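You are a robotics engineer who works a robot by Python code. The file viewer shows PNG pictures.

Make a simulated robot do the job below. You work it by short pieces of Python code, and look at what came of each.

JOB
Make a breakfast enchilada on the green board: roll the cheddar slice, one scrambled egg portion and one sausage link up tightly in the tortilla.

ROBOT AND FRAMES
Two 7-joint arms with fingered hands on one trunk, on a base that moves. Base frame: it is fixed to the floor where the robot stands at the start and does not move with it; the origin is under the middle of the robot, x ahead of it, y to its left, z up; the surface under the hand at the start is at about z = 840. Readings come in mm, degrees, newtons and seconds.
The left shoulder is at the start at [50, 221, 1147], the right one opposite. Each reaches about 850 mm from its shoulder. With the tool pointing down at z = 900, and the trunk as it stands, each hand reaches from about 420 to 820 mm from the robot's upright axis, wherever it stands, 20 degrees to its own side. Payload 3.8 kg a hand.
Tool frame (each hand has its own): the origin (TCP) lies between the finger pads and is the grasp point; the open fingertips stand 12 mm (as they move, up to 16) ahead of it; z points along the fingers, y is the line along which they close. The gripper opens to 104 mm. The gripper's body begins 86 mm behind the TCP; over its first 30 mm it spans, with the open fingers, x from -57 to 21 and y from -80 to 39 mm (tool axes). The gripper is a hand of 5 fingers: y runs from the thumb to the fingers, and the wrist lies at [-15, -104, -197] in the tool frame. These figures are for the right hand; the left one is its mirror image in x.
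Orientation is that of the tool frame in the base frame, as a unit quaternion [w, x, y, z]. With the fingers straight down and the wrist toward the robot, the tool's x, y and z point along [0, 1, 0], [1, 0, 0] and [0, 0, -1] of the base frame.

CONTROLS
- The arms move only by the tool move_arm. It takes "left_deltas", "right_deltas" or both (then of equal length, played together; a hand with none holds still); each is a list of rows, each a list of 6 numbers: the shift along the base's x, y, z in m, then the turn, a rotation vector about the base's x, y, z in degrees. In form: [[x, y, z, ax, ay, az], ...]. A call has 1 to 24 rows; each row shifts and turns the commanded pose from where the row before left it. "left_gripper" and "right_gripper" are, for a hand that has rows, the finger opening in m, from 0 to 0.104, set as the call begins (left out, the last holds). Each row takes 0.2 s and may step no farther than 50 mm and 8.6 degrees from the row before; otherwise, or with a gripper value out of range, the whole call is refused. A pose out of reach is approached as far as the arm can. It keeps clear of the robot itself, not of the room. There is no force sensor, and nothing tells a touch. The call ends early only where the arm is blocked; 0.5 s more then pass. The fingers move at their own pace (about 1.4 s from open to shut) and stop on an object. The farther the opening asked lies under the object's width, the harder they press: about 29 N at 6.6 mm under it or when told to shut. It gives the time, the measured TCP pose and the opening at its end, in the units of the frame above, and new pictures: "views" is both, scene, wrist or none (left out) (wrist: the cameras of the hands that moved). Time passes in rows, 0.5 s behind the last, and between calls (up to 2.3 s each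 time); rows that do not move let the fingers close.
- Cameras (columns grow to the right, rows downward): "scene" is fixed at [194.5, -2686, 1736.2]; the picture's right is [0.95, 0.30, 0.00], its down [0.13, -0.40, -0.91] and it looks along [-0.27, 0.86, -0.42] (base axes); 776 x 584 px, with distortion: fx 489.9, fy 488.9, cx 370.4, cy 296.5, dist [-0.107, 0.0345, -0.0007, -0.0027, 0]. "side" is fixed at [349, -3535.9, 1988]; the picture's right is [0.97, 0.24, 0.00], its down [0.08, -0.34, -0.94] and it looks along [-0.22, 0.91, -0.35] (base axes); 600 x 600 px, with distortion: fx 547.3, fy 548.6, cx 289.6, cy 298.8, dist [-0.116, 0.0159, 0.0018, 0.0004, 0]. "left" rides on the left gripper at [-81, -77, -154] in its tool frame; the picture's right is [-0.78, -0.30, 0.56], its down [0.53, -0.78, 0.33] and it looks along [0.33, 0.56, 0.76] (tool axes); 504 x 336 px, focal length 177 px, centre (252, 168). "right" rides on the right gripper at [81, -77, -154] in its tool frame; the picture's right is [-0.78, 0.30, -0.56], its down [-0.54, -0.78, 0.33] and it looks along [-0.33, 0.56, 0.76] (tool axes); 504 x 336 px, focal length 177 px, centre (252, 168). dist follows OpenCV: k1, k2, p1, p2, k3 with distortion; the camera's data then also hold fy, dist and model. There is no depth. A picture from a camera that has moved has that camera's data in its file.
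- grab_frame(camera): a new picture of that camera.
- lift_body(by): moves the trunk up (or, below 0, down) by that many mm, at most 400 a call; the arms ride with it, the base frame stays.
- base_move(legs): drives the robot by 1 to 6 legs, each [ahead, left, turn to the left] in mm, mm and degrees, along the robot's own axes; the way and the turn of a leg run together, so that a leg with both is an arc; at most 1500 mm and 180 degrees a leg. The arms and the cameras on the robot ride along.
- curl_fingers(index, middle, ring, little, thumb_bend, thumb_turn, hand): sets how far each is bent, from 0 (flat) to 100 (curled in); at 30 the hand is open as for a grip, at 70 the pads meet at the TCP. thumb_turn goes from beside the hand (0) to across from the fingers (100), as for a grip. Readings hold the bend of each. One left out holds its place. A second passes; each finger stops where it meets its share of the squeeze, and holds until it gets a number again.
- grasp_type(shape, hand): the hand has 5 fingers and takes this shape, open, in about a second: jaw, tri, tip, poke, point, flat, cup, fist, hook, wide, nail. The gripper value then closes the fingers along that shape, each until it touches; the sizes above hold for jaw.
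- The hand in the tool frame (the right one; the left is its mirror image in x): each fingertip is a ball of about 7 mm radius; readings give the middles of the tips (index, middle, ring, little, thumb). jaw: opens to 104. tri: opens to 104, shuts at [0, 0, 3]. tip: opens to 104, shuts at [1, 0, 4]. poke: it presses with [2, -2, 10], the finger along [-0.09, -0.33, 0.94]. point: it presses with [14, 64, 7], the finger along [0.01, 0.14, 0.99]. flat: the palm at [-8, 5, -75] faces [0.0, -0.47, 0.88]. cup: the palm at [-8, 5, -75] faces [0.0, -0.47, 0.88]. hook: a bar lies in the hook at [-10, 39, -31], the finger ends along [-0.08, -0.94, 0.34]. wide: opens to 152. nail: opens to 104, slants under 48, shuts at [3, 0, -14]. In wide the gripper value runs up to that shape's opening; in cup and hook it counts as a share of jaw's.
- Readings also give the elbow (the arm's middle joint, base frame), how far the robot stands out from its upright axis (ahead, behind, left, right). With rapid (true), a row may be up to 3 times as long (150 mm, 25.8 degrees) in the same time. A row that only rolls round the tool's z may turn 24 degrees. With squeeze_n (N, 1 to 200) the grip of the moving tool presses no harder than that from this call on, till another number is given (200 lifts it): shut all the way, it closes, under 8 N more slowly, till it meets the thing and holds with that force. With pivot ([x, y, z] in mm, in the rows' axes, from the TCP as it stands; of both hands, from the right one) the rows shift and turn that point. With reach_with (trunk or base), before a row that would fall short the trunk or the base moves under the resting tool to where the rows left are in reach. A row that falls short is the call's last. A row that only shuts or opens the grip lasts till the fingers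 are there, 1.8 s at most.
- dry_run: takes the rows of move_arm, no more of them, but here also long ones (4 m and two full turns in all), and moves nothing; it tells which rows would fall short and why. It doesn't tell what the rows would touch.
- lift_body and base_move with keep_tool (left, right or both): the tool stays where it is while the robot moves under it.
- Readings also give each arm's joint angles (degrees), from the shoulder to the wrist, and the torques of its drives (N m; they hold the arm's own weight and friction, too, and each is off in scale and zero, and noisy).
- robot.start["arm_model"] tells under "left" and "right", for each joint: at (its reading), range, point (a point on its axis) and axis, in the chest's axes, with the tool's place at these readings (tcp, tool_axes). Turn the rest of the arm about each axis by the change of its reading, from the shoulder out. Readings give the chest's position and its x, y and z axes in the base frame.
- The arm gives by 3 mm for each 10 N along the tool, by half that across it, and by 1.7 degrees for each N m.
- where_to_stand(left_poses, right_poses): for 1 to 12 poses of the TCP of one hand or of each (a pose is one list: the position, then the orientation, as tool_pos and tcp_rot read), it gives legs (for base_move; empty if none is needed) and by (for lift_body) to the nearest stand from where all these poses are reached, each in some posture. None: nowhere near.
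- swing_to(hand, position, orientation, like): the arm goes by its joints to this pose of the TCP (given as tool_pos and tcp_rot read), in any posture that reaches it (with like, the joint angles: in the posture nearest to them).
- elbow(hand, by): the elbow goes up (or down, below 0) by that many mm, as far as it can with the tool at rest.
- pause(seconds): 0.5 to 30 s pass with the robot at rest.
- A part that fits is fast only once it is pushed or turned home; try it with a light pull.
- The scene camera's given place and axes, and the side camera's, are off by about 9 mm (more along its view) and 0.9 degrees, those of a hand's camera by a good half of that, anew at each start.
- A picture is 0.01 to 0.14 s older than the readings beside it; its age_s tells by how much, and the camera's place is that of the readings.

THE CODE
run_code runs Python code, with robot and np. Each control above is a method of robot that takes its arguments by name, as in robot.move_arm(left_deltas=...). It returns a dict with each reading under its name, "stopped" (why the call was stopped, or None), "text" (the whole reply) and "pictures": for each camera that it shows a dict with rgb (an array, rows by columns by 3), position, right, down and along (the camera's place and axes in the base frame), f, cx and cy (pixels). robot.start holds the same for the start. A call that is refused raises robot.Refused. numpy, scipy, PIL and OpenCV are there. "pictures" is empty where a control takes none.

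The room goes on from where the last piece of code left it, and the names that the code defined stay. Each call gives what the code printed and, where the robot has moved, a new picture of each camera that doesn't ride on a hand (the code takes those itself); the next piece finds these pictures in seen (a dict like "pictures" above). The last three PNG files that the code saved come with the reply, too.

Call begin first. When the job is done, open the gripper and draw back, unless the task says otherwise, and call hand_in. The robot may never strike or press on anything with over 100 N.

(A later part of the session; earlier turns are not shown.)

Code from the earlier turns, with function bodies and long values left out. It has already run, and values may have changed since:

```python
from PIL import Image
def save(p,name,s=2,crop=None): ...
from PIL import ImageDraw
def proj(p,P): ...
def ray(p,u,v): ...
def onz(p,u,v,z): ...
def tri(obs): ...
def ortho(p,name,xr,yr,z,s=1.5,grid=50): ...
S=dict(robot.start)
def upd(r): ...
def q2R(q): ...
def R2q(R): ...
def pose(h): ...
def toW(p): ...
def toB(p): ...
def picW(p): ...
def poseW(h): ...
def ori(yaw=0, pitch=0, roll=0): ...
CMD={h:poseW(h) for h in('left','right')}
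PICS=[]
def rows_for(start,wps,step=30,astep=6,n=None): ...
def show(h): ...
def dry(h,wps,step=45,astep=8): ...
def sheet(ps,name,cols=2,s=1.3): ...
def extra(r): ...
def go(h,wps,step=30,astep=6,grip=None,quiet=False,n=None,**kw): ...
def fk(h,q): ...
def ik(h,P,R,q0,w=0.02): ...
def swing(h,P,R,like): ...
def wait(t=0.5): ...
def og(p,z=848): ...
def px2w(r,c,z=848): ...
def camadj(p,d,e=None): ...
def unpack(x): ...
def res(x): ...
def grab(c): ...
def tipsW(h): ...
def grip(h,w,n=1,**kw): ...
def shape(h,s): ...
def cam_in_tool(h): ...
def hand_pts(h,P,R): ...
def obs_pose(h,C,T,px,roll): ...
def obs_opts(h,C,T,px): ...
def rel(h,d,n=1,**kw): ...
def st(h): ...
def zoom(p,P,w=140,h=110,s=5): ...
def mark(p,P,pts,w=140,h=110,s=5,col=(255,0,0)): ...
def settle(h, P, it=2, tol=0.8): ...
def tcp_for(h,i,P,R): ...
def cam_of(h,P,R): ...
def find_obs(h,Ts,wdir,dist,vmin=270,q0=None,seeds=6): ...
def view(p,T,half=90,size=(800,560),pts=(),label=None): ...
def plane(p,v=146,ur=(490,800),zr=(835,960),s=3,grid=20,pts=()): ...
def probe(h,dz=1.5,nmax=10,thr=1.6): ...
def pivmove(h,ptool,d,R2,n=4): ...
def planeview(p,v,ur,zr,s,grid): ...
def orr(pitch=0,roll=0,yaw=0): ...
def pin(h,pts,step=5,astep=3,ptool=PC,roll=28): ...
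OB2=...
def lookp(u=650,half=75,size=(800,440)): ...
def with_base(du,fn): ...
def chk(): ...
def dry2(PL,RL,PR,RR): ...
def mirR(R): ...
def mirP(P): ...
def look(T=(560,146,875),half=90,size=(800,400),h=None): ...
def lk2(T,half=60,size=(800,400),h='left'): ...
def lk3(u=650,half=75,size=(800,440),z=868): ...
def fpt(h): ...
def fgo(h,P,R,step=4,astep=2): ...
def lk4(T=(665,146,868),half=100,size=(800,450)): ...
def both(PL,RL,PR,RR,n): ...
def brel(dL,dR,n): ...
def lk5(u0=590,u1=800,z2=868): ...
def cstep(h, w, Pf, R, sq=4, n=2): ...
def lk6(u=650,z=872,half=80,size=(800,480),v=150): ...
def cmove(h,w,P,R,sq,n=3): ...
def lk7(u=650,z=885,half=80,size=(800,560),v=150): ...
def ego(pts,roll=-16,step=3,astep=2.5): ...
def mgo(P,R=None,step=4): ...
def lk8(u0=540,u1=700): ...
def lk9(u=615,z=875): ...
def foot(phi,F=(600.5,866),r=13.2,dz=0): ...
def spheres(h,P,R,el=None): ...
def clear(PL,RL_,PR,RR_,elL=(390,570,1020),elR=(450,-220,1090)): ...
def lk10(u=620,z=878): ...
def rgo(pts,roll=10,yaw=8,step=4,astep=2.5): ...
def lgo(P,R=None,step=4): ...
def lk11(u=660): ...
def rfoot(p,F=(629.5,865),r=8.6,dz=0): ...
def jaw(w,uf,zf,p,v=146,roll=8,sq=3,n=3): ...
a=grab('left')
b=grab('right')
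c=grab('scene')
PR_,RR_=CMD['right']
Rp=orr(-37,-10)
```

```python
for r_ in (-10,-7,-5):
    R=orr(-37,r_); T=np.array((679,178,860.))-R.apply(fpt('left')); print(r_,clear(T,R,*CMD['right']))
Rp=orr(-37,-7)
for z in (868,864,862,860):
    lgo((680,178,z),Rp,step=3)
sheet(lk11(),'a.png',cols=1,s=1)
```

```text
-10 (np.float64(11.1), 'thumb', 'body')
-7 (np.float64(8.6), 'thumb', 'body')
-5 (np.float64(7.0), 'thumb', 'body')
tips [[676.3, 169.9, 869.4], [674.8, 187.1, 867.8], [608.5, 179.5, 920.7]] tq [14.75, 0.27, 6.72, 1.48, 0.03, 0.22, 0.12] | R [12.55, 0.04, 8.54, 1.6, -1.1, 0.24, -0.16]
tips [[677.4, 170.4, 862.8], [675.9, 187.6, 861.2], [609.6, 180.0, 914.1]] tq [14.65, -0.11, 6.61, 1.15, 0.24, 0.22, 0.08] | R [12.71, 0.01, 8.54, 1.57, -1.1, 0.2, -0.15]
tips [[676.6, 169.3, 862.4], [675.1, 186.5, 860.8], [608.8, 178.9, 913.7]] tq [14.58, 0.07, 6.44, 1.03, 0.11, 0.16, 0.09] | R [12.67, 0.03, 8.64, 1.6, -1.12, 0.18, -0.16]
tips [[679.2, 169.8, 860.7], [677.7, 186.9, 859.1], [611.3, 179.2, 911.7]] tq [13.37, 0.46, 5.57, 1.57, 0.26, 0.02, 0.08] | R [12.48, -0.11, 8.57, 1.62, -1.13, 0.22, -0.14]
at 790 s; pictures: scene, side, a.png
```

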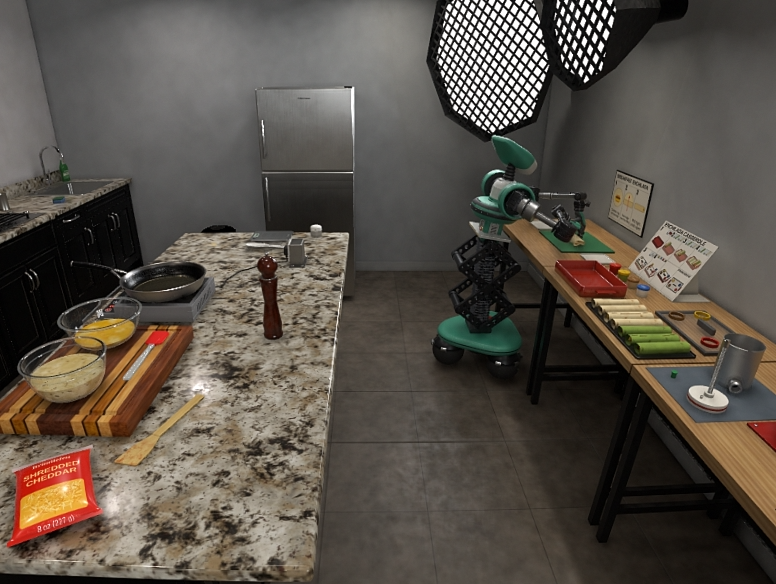

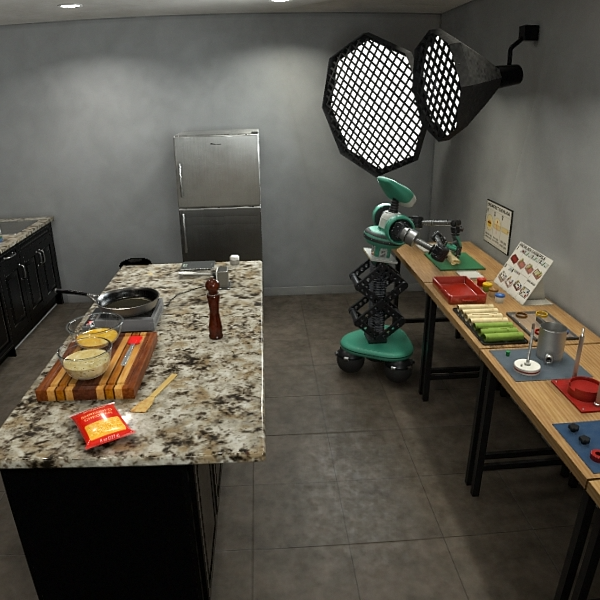

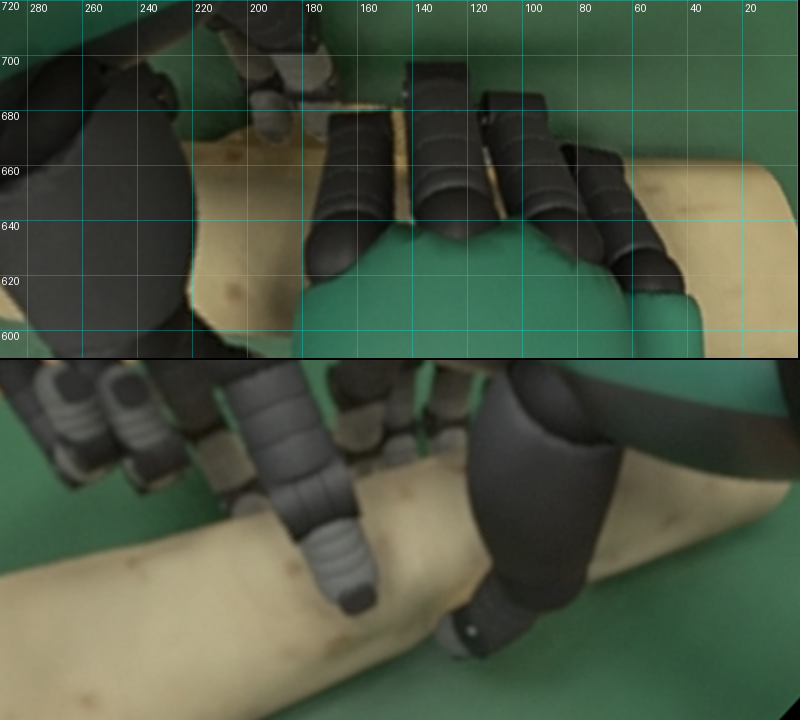

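```python
lgo((680,178,864),Rp,step=3)
lgo((676,178,863),Rp,step=3)
lgo((676,178,860),Rp,step=2)
lgo((676,178,858),Rp,step=2)
sheet(lk11(),'a.png',cols=1,s=1)
```

```text
tips [[676.3, 169.7, 864.4], [675.3, 187.0, 861.5], [608.5, 179.1, 915.5]] tq [15.24, -0.5, 6.4, 0.79, 0.22, 0.07, 0.06] | R [12.8, 0.06, 8.51, 1.52, -1.15, 0.21, -0.15]
tips [[673.0, 171.1, 863.5], [672.7, 188.6, 861.2], [605.1, 180.4, 914.6]] tq [14.41, 0.41, 6.59, 1.41, 0.2, 0.09, 0.16] | R [12.53, 0.02, 8.52, 1.55, -1.15, 0.19, -0.15]
tips [[673.8, 169.9, 861.8], [671.6, 187.3, 860.7], [605.8, 179.1, 912.7]] tq [12.88, 0.02, 5.54, 1.79, 0.41, 0.17, 0.16] | R [12.5, 0.05, 8.5, 1.49, -1.14, 0.24, -0.13]
tips [[672.8, 169.5, 860.5], [671.6, 188.1, 859.2], [605.7, 179.6, 910.2]] tq [10.74, 0.66, 3.76, 1.39, 0.28, -0.01, 0.13] | R [12.56, -0.04, 8.53, 1.68, -1.12, 0.26, -0.16]
at 793 s; pictures: scene, side, a.png
```

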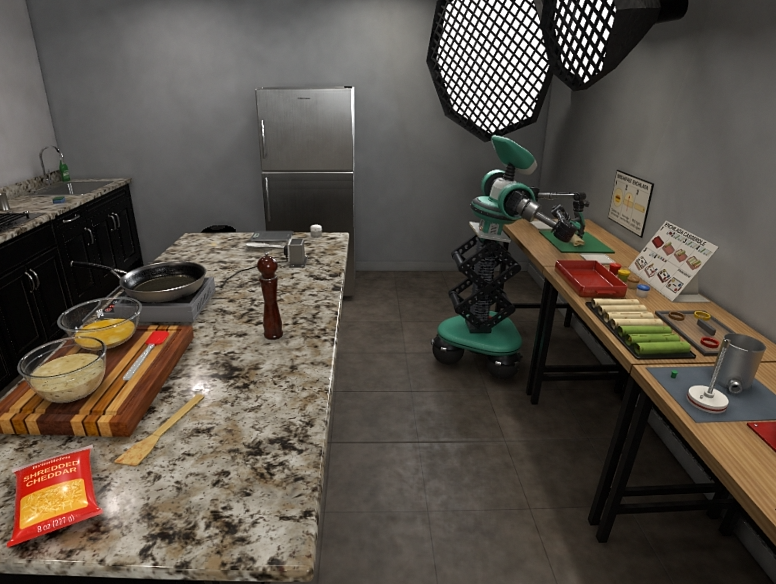

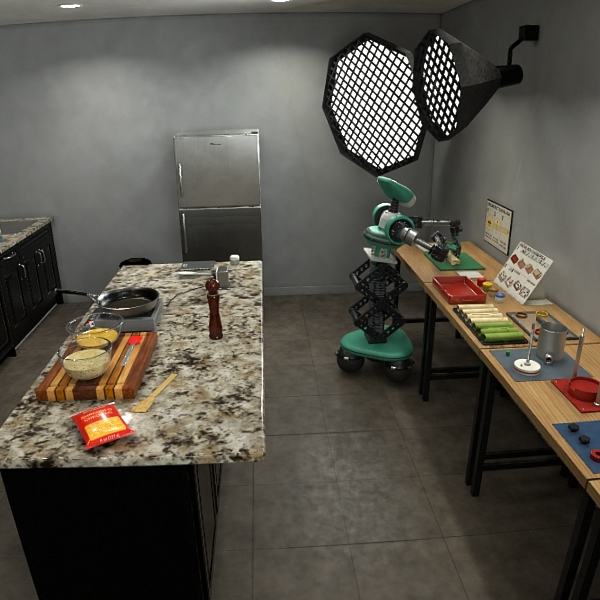

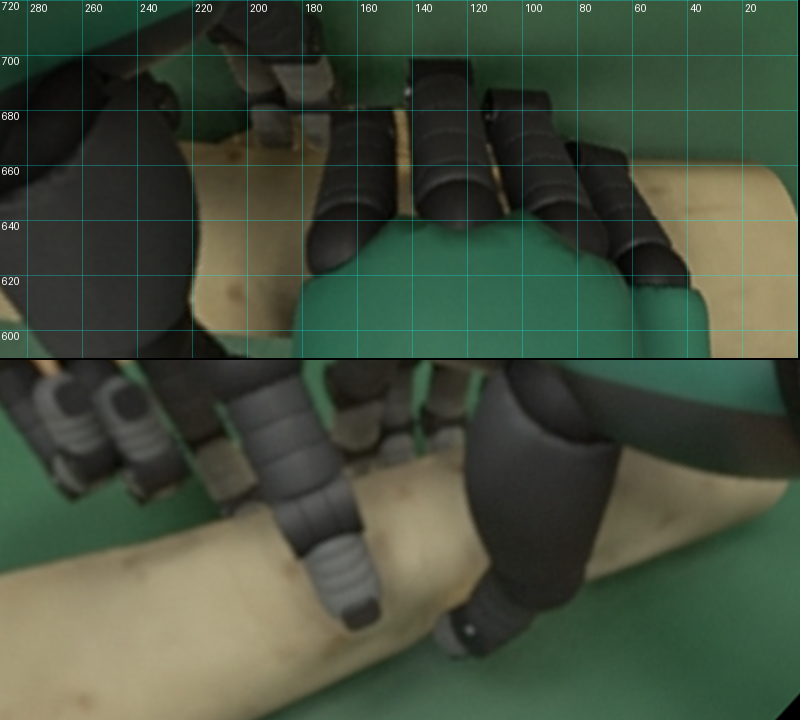

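```python
Rr=CMD['right'][1]
Pf=CMD['right'][0]+Rr.apply(fpt('right')); print(np.round(Pf,1))
cstep('right',52,Pf,Rr,sq=3,n=3)
ims=[]
for k in range(2):
    rel('right',(-5,0,0),n=3)
    print(np.round(tipsW('right')[[0,1,4]],1).tolist(),S['right_grip_width'],S['right_joint torques'],'| L',np.round(tipsW('left')[[0,1]],1).tolist(),S['left_joint torques'])
    ims+=lk11(650)
sheet([ims[0],ims[2],ims[1],ims[3]],'a.png',cols=2,s=1)
```

```text
[671.2 144.7 874.3]
right tips [[669.2, 150.9, 874.6], [668.4, 133.5, 872.4], [601.2, 144.1, 863.4]] w 51.7 tq [12.08, 0.18, 8.16, 1.92, -0.91, 0.2, -0.16]
[[665.7, 149.2, 874.0], [665.0, 132.8, 871.9], [597.8, 143.4, 862.9]] 52.5 [11.57, -0.25, 7.68, 1.98, -0.93, 0.08, -0.13] | L [[674.9, 170.6, 861.2], [671.1, 187.9, 860.2]] [10.99, 0.21, 3.43, 0.05, -0.35, 0.16, 0.1]
[[660.4, 150.2, 873.6], [659.7, 133.8, 871.5], [592.5, 144.4, 862.5]] 52.8 [11.34, 0.47, 7.74, 2.08, -0.69, -0.02, -0.17] | L [[673.3, 170.4, 861.0], [670.9, 187.8, 860.3]] [10.44, 0.66, 3.61, 0.12, -0.37, 0.2, 0.09]
at 797 s; pictures: scene, side, a.png
```

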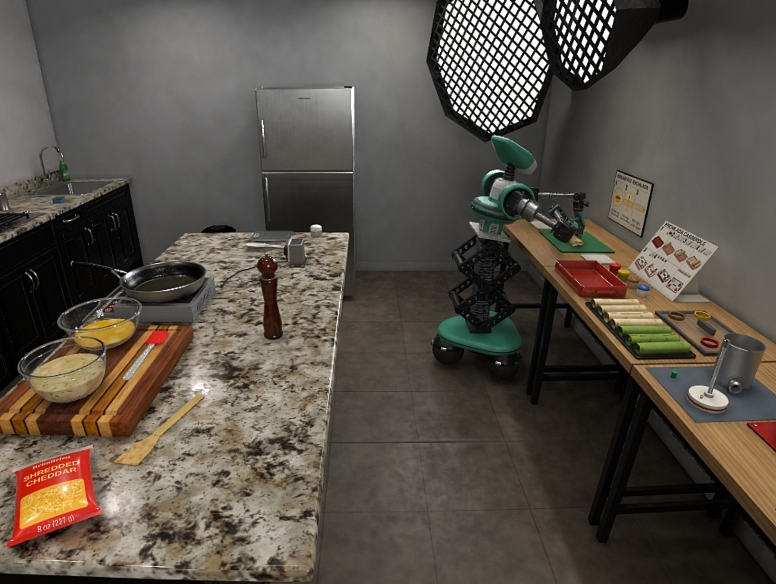

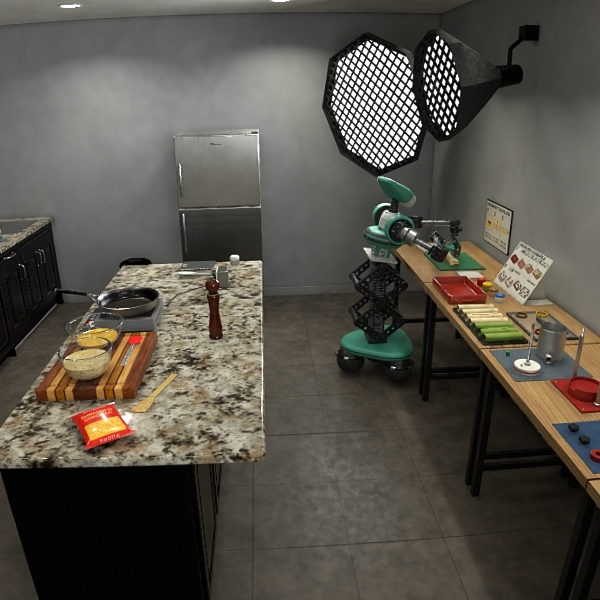

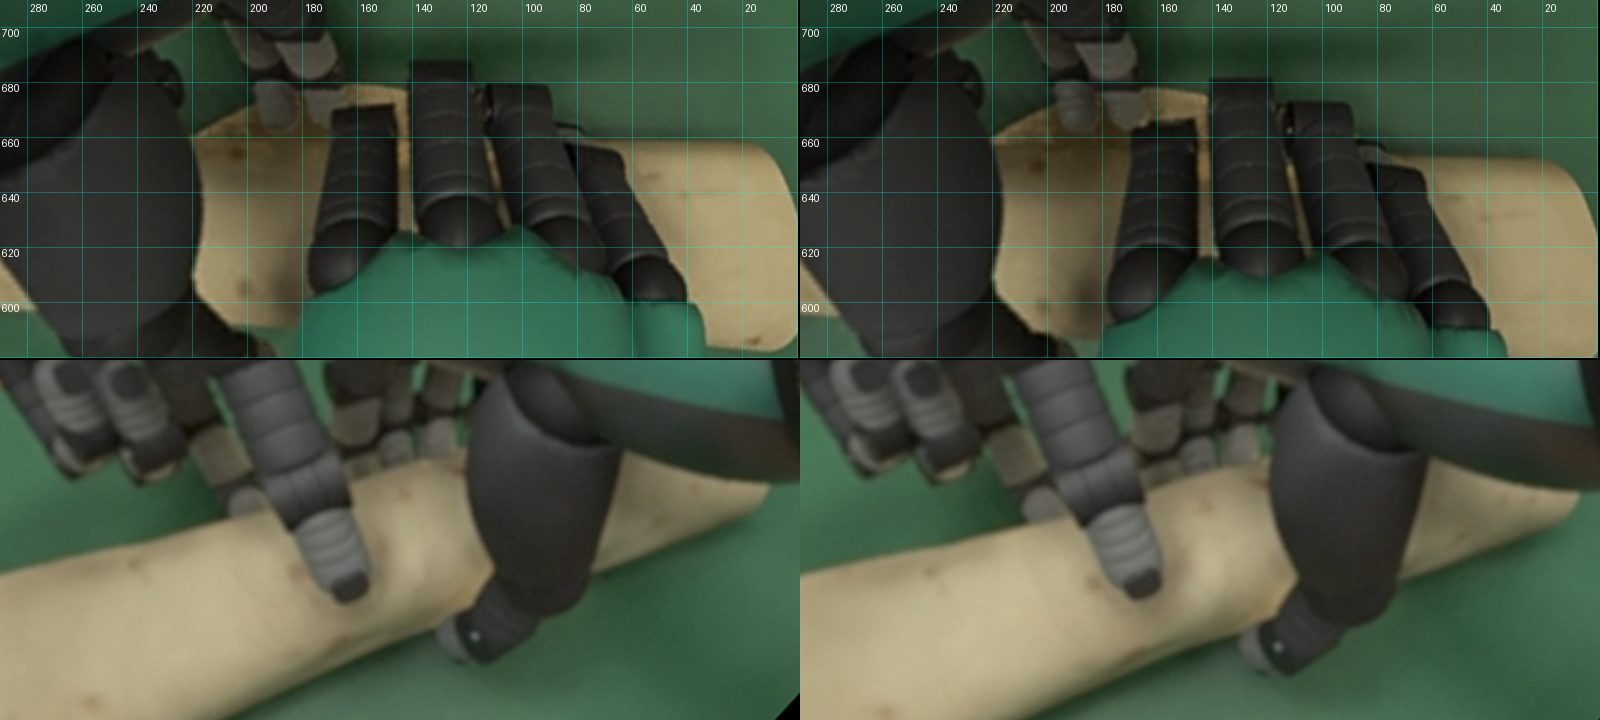

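```python
ims=[]
for k in range(2):
    rel('right',(-5,0,-1),n=3)
    print(np.round(tipsW('right')[[0,1,4]],1).tolist(),S['right_grip_width'],S['right_joint torques'],'| L',np.round(tipsW('left')[[0,1]],1).tolist(),S['left_joint torques'])
    ims+=lk11(640)
sheet([ims[0],ims[2],ims[1],ims[3]],'a.png',cols=2,s=1)
```

```text
[[656.2, 148.8, 875.1], [657.2, 133.0, 872.4], [588.3, 143.7, 863.5]] 53.3 [11.19, 0.33, 7.29, 1.89, -0.57, 0.02, -0.21] | L [[673.1, 170.3, 861.0], [672.4, 187.6, 859.0]] [10.55, 0.85, 3.68, -0.02, -0.48, 0.26, 0.13]
[[651.1, 151.8, 873.3], [650.8, 133.5, 871.1], [583.9, 145.1, 861.5]] 52.6 [10.57, -0.01, 6.92, 2.14, -0.35, 0.01, -0.23] | L [[671.9, 169.5, 861.2], [671.1, 186.8, 859.3]] [10.71, 0.93, 4.01, -0.33, -0.63, 0.53, 0.13]
at 799 s; pictures: scene, side, a.png
```

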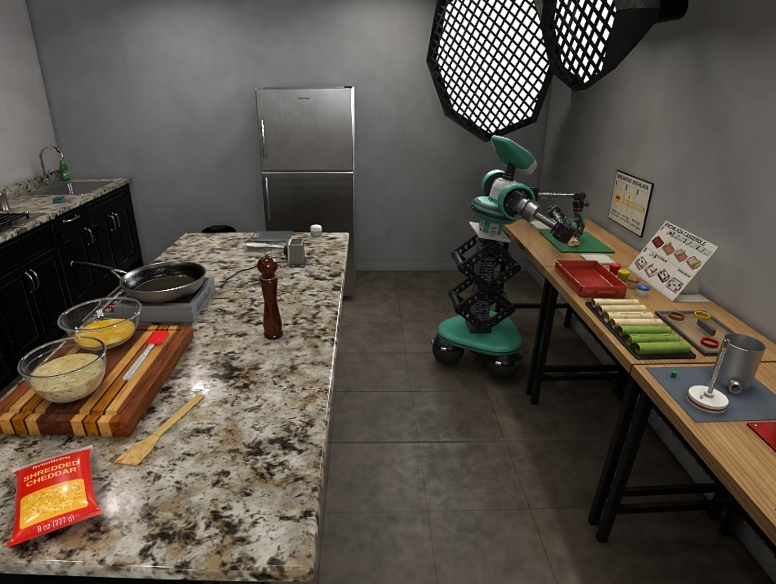

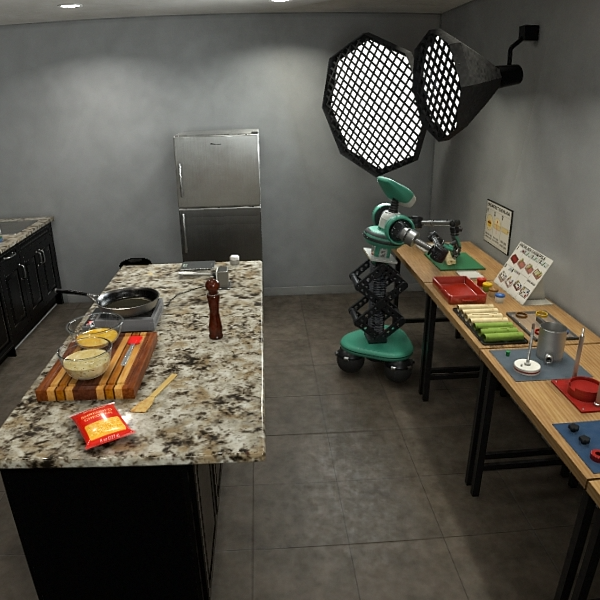

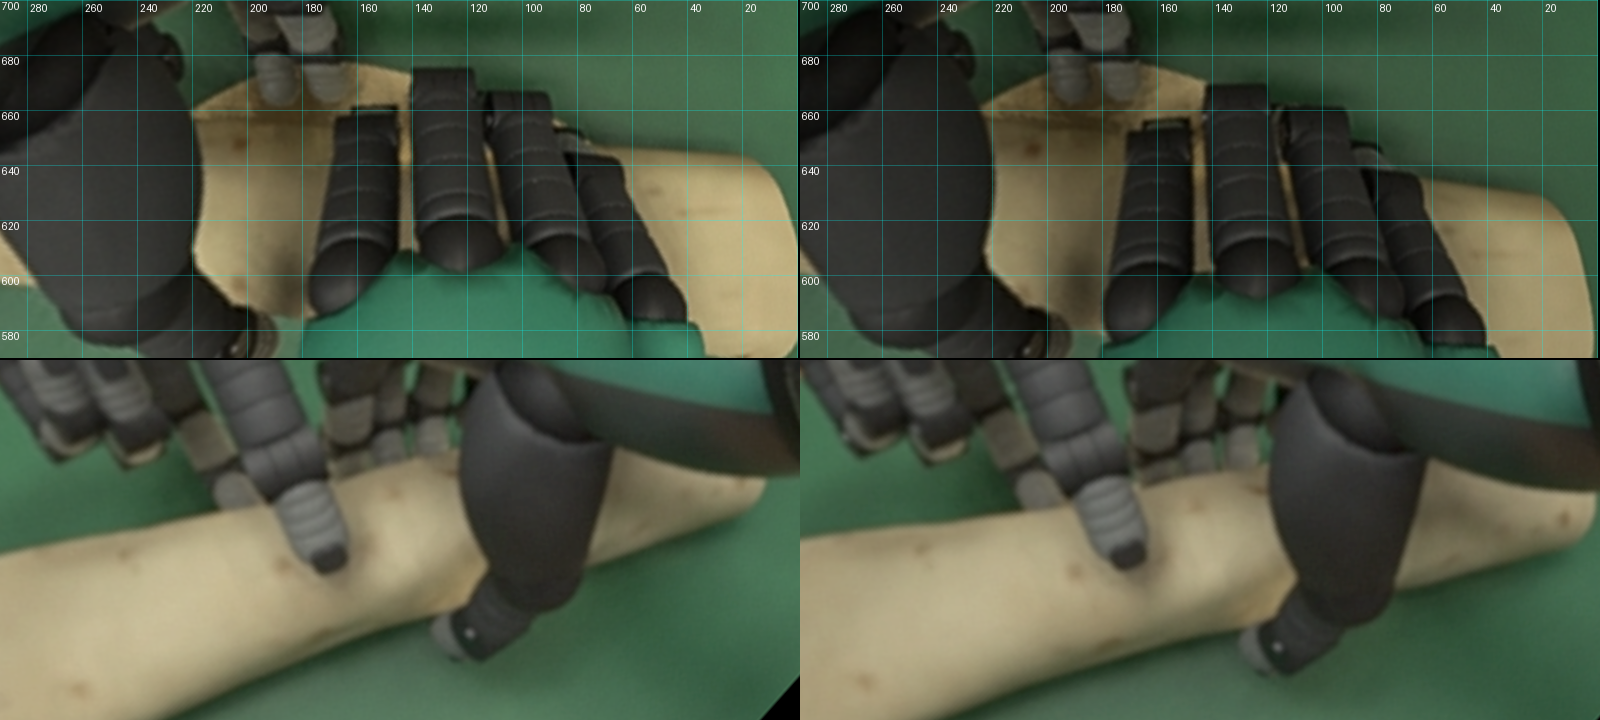

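```python
a=grab('left');b=grab('right')
print(np.round(a['position']),np.round(b['position']))
sheet([a,b],'b.png',cols=2,s=1.6)
sheet([ortho(b,None,(560,700),(0,300),866,3.5,grid=20),ortho(a,None,(560,700),(0,300),866,3.5,grid=20)],'a.png',cols=1,s=1)
view(b,(615,160,870),70,(1000,600),pts=b['tips']).save('c.png')
```

```text
[ 674.  122. 1062.] [ 508.  205. 1027.]
at 799 s; pictures: b.png, a.png, c.png
```

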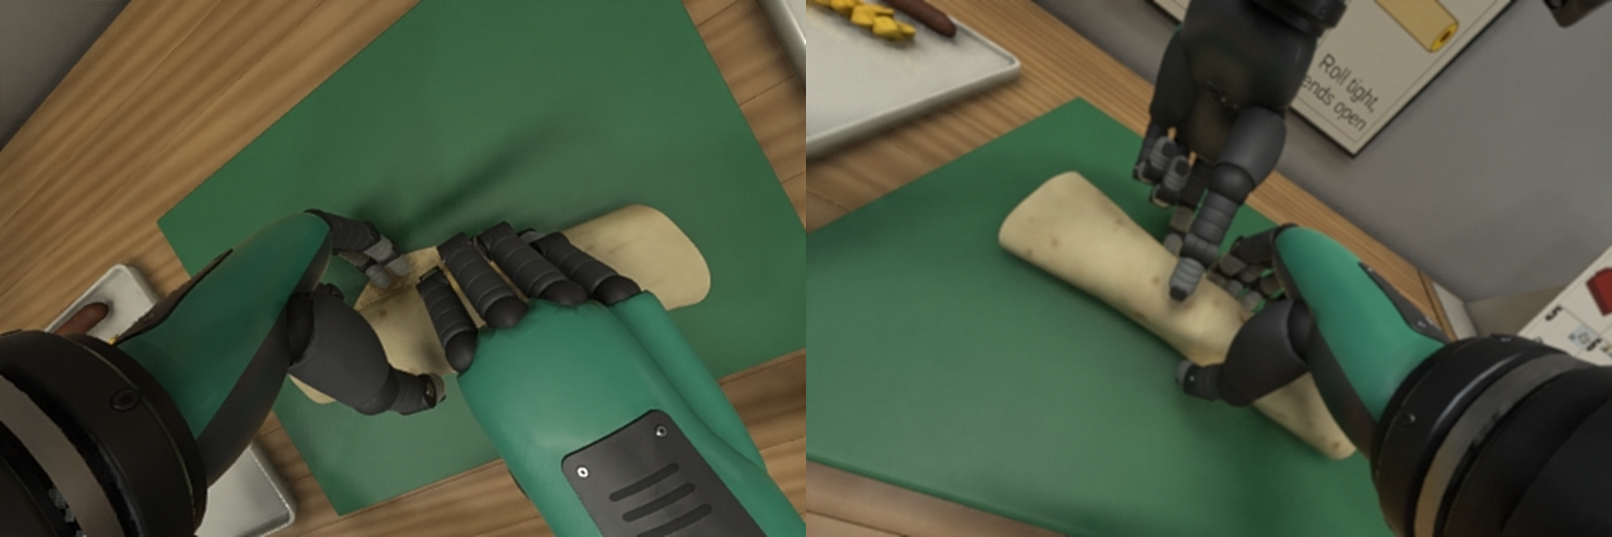

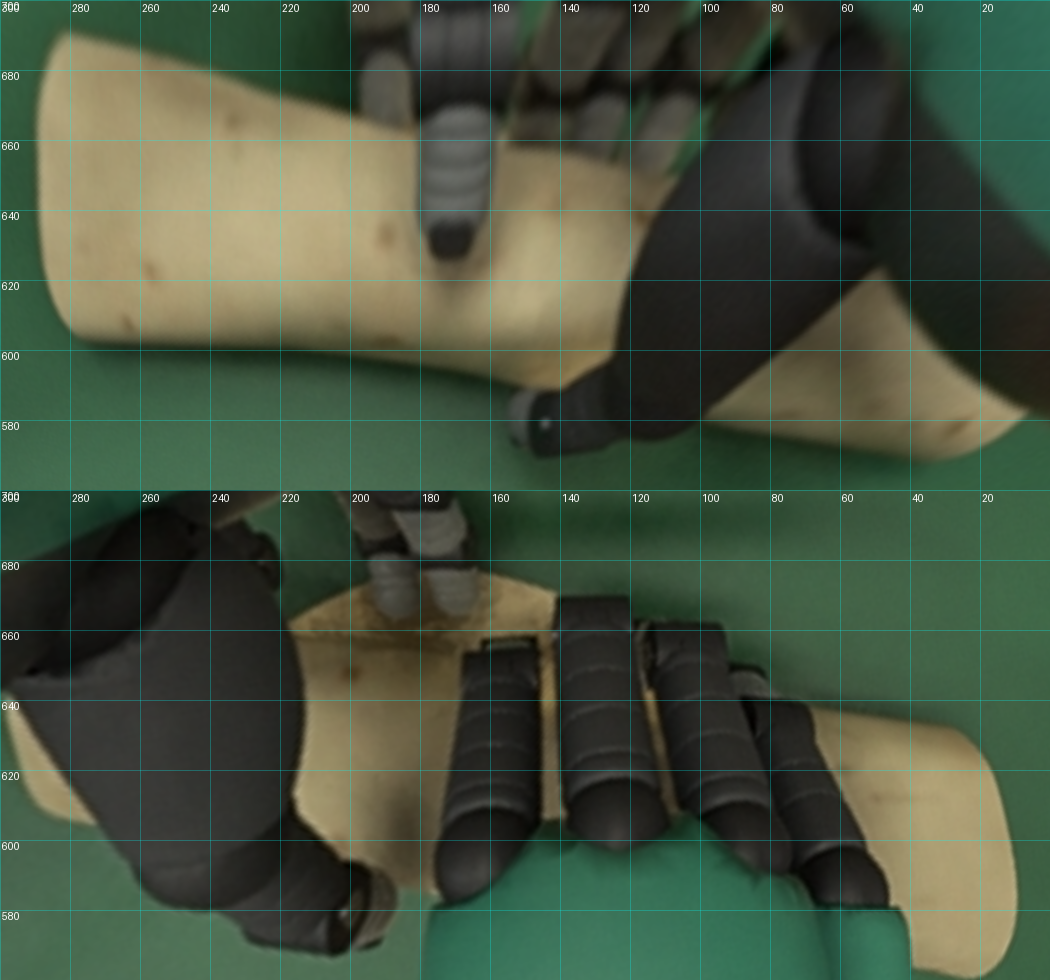

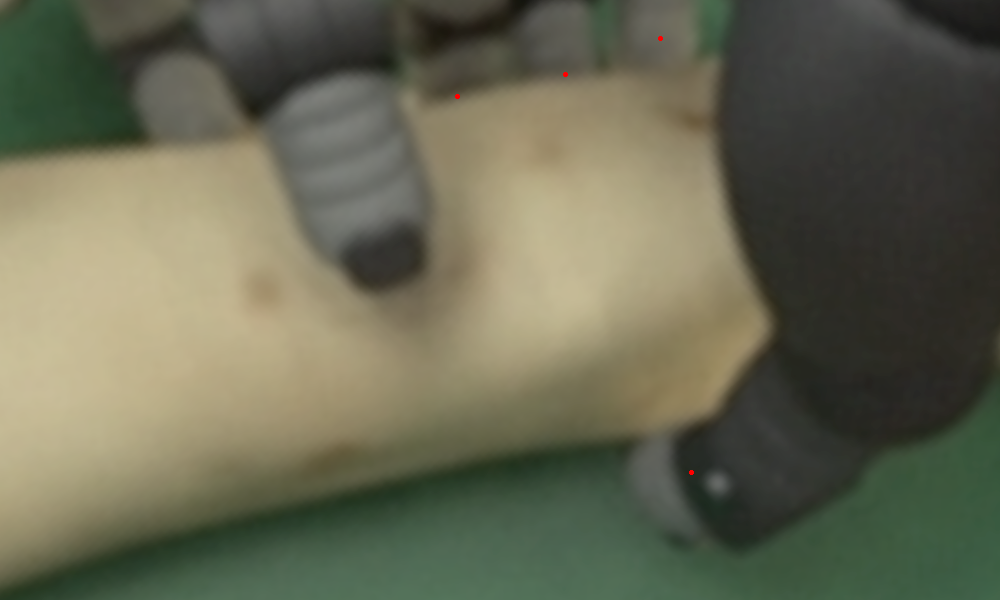

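```python
print(len(PICS))
idx=[i for i,p in enumerate(PICS) if p['cam'] in('left','right')]
sel=idx[::max(1,len(idx)//48)][:48]
ims=[]
for i in sel:
    I=Image.fromarray(np.asarray(PICS[i]['rgb']).astype(np.uint8)).resize((252,168)); ImageDraw.Draw(I).text((3,3),f"{i} {PICS[i]['cam']}",fill=(255,255,0)); ims.append(I)
sheet(ims,'a.png',cols=8,s=1)
```

```text
404
at 799 s; pictures: none, as the robot has not moved
```

View a.png

```text
The path a.png is not an absolute path, it should start with `/`. Maybe you meant /a.png?
```

```python
sheet(ims,'hist.png',cols=6,s=1)
import os; print(os.getcwd(), os.path.getsize('hist.png'), Image.open('hist.png').size)
```

```text
/workdir/runs/start0 2788812 (1512, 1344)
at 799 s; pictures: hist.png
```

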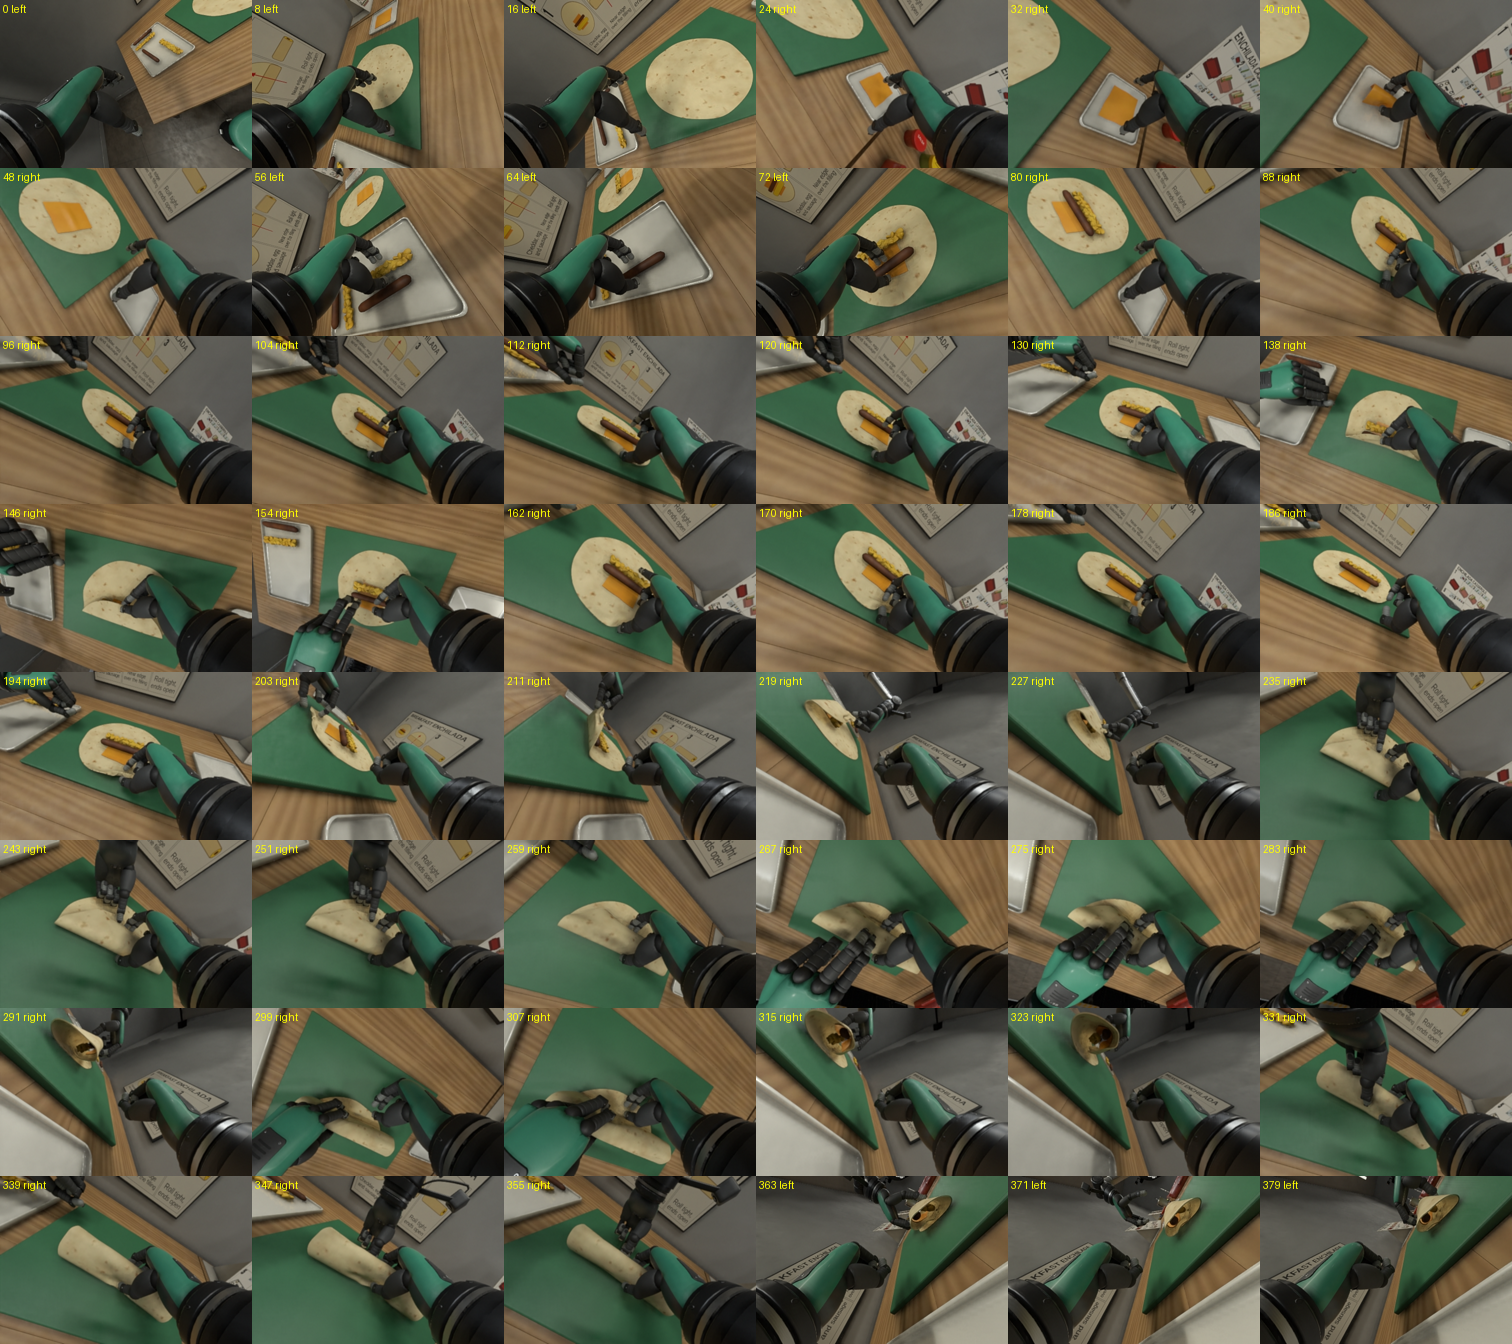

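```python
i1=ortho(PICS[16],None,(490,820),(-30,340),851,2.1,grid=20)
i2=ortho(PICS[80],None,(490,820),(-30,340),851,2.1,grid=20)
sheet([i1,i2],'hist2.png',cols=2,s=1)
ims=[]
for i in (339,347,355,363,371,379):
    p=PICS[i]; ims.append(view(p,(650,150,868),90 if p['cam']=='left' else 150,(530,380),label=i))
sheet(ims,'hist3.png',cols=3,s=1)
```

```text
at 799 s; pictures: hist2.png, hist3.png
```

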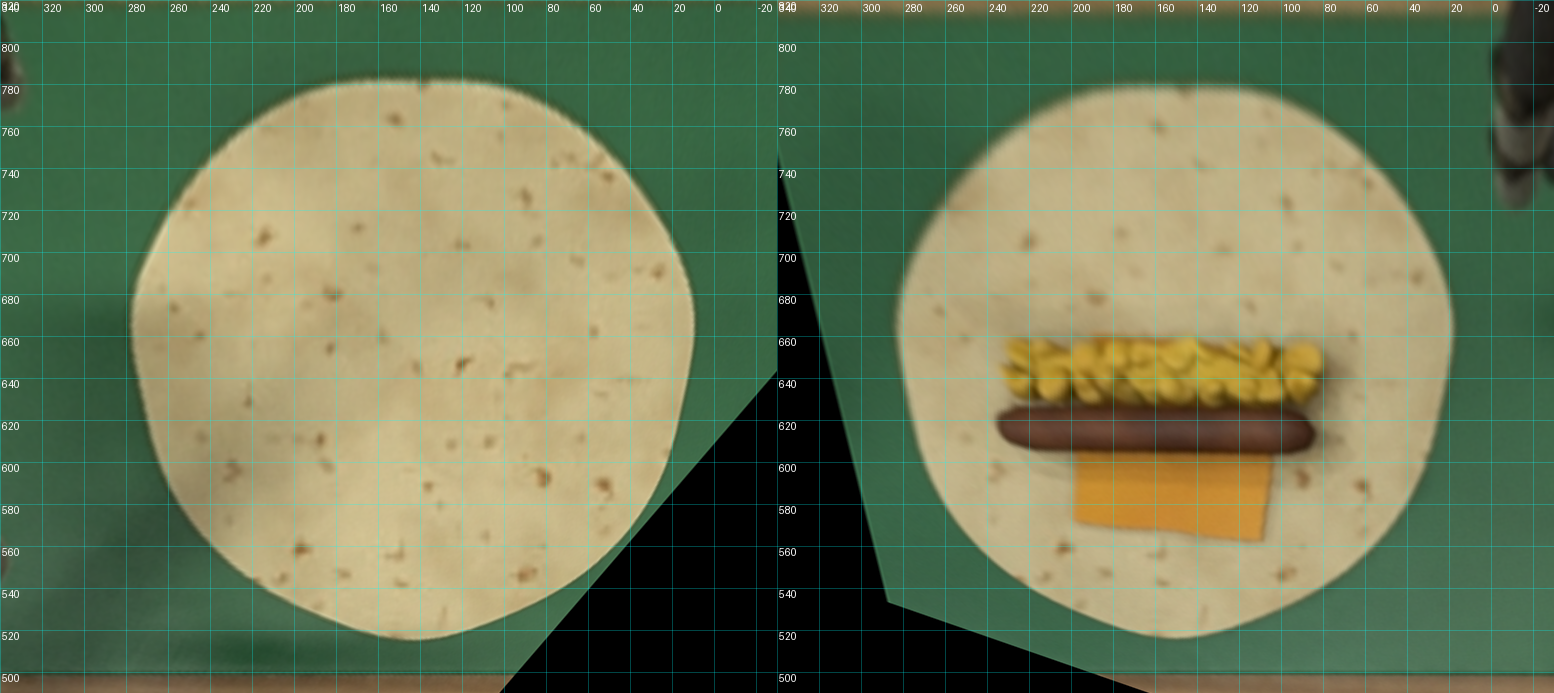

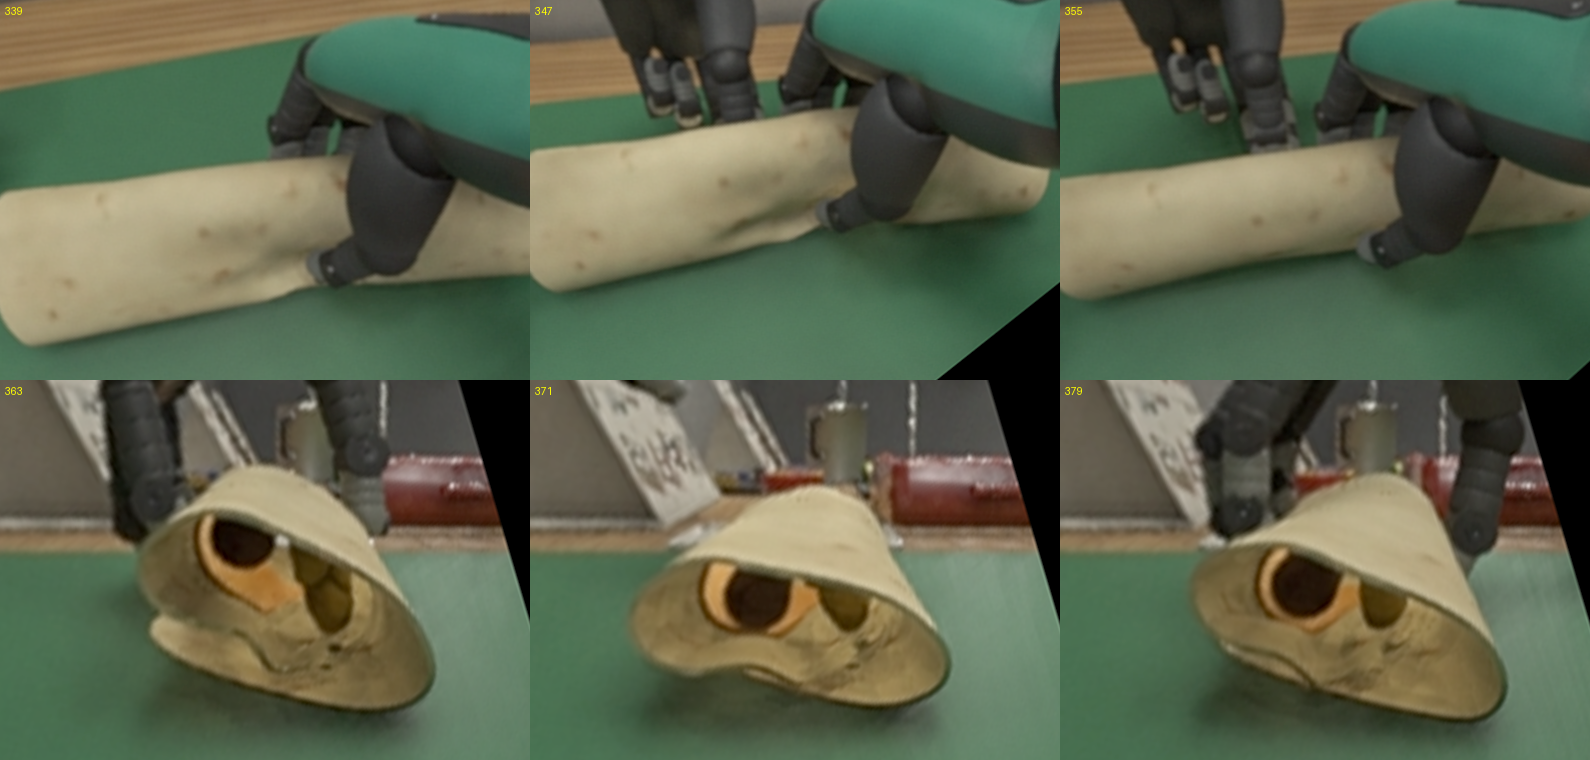

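```python
Rr=CMD['right'][1]
Pf=CMD['right'][0]+Rr.apply(fpt('right')); print(np.round(Pf,1))
ims=[]
for w,du in ((48,-3),(43,-6)):
    cstep('right',w,Pf+np.array([du,0,-0.5]),Rr,sq=5,n=4)
    print('| L',np.round(tipsW('left')[[0,1]],1).tolist(),S['left_joint torques'])
    ims+=lk11(640)
sheet([ims[0],ims[2],ims[1],ims[3]],'a.png',cols=2,s=1)
```

```text
[652.5 144.7 873.7]
right tips [[648.7, 151.0, 873.7], [647.5, 134.3, 871.3], [585.1, 145.1, 862.4]] w 47.8 tq [10.73, 0.04, 6.88, 2.26, -0.37, -0.04, -0.22]
| L [[672.6, 169.8, 861.2], [671.1, 186.8, 859.4]] [10.4, 0.67, 3.2, -0.47, -0.67, 0.36, 0.12]
right tips [[647.7, 153.0, 872.2], [645.2, 135.2, 869.2], [584.4, 146.8, 862.3]] w 47.4 tq [10.65, 0.24, 7.22, 2.42, -0.59, -0.07, -0.19]
| L [[672.5, 170.1, 860.8], [671.8, 185.9, 859.3]] [10.13, 0.74, 3.59, -0.56, -0.66, 0.48, 0.09]
at 802 s; pictures: scene, side, a.png
```

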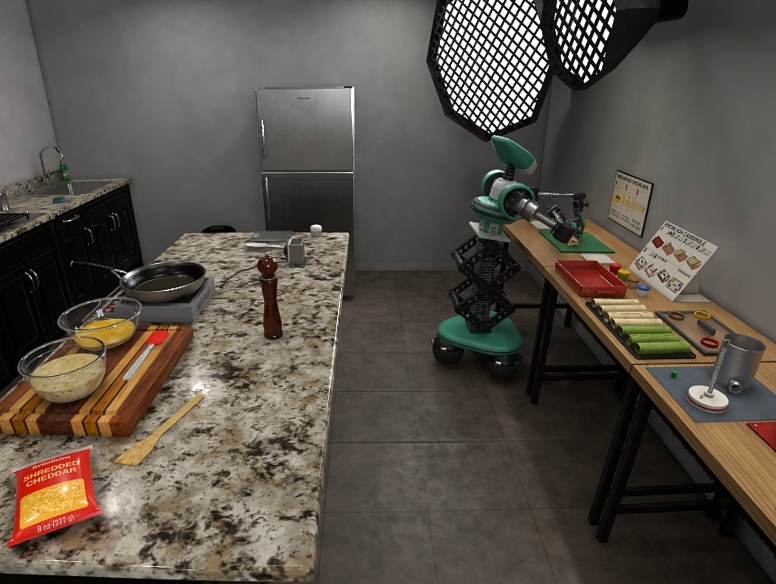

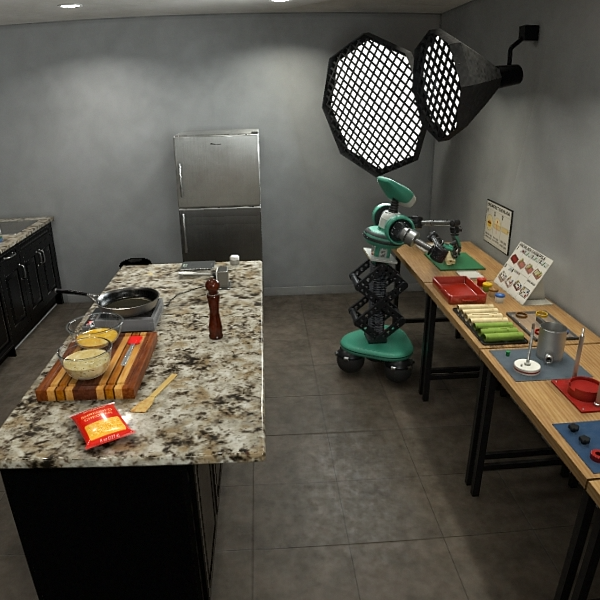

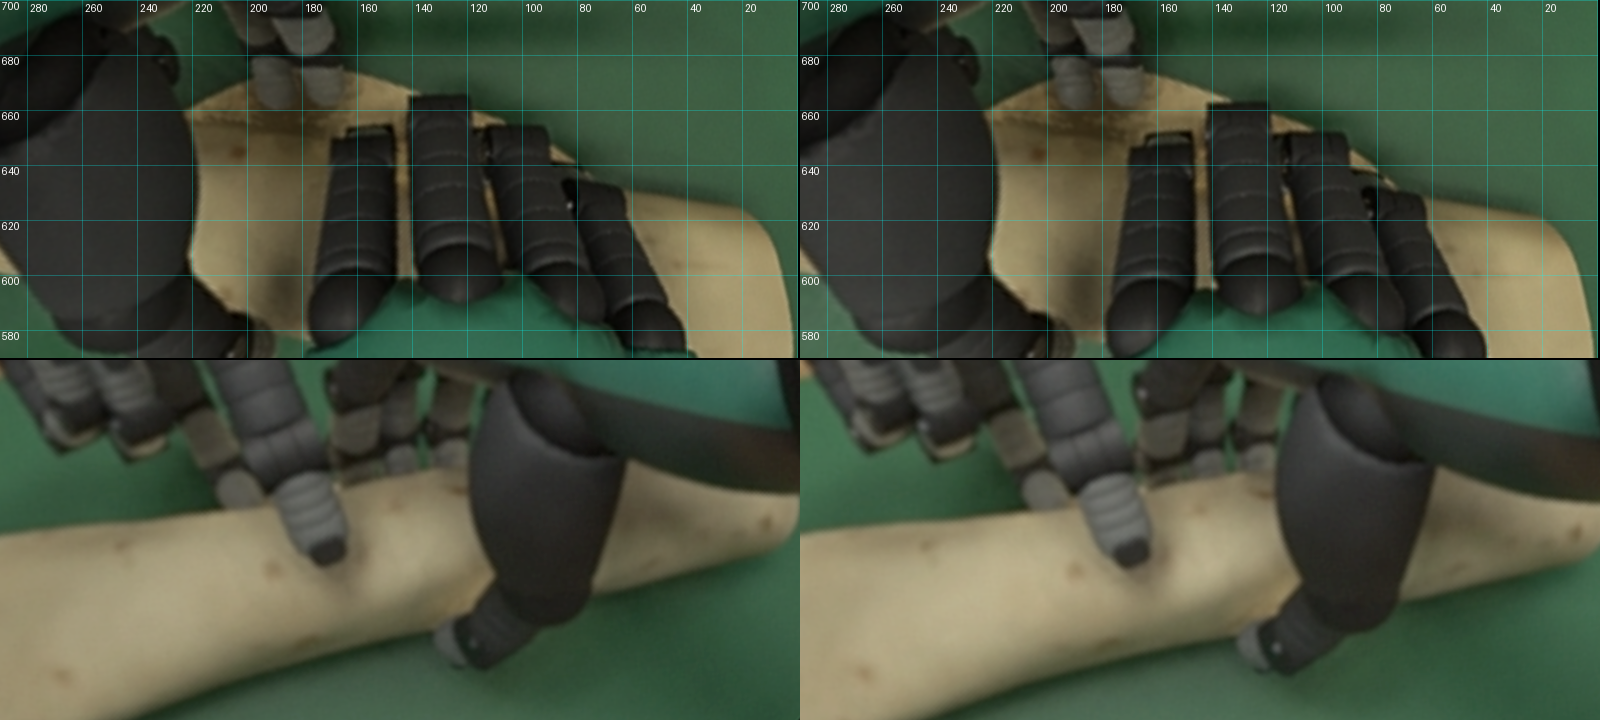

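```python
lgo((678,179,866),Rp,step=3)
lgo((695,190,900),Rp,step=12)
go('left',((725,260,955),orr(-42,-25)),quiet=True)
a=grab('left');b=grab('right')
i1=ortho(a,None,(560,720),(0,300),853,3,grid=20); i2=ortho(b,None,(560,720),(0,300),866,3,grid=20)
sheet([i1,i2],'a.png',cols=1,s=1)
camoff=np.array([-81,-77,-154.])
print('cam at obs',np.array((772,310,897))+OB2[1].apply(camoff), 'now',np.round(a['position']))
```

```text
tips [[674.3, 171.5, 867.6], [680.1, 188.5, 860.9], [606.4, 180.9, 918.9]] tq [13.88, 0.46, 5.69, 0.18, -0.36, 0.18, 0.05] | R [11.34, 0.08, 7.54, 1.97, -0.74, 0.03, -0.23]
tips [[687.5, 185.1, 904.1], [686.7, 202.1, 902.1], [619.7, 194.6, 955.6]] tq [15.29, -0.43, 6.62, 0.55, 0.2, 0.13, 0.08] | R [11.25, 0.24, 7.69, 1.42, -1.0, 0.13, -0.18]
cam at obs [639.87071409 446.38497623 909.1239458 ] now [ 777.  255. 1132.]
at 806 s; pictures: scene, side, a.png
```

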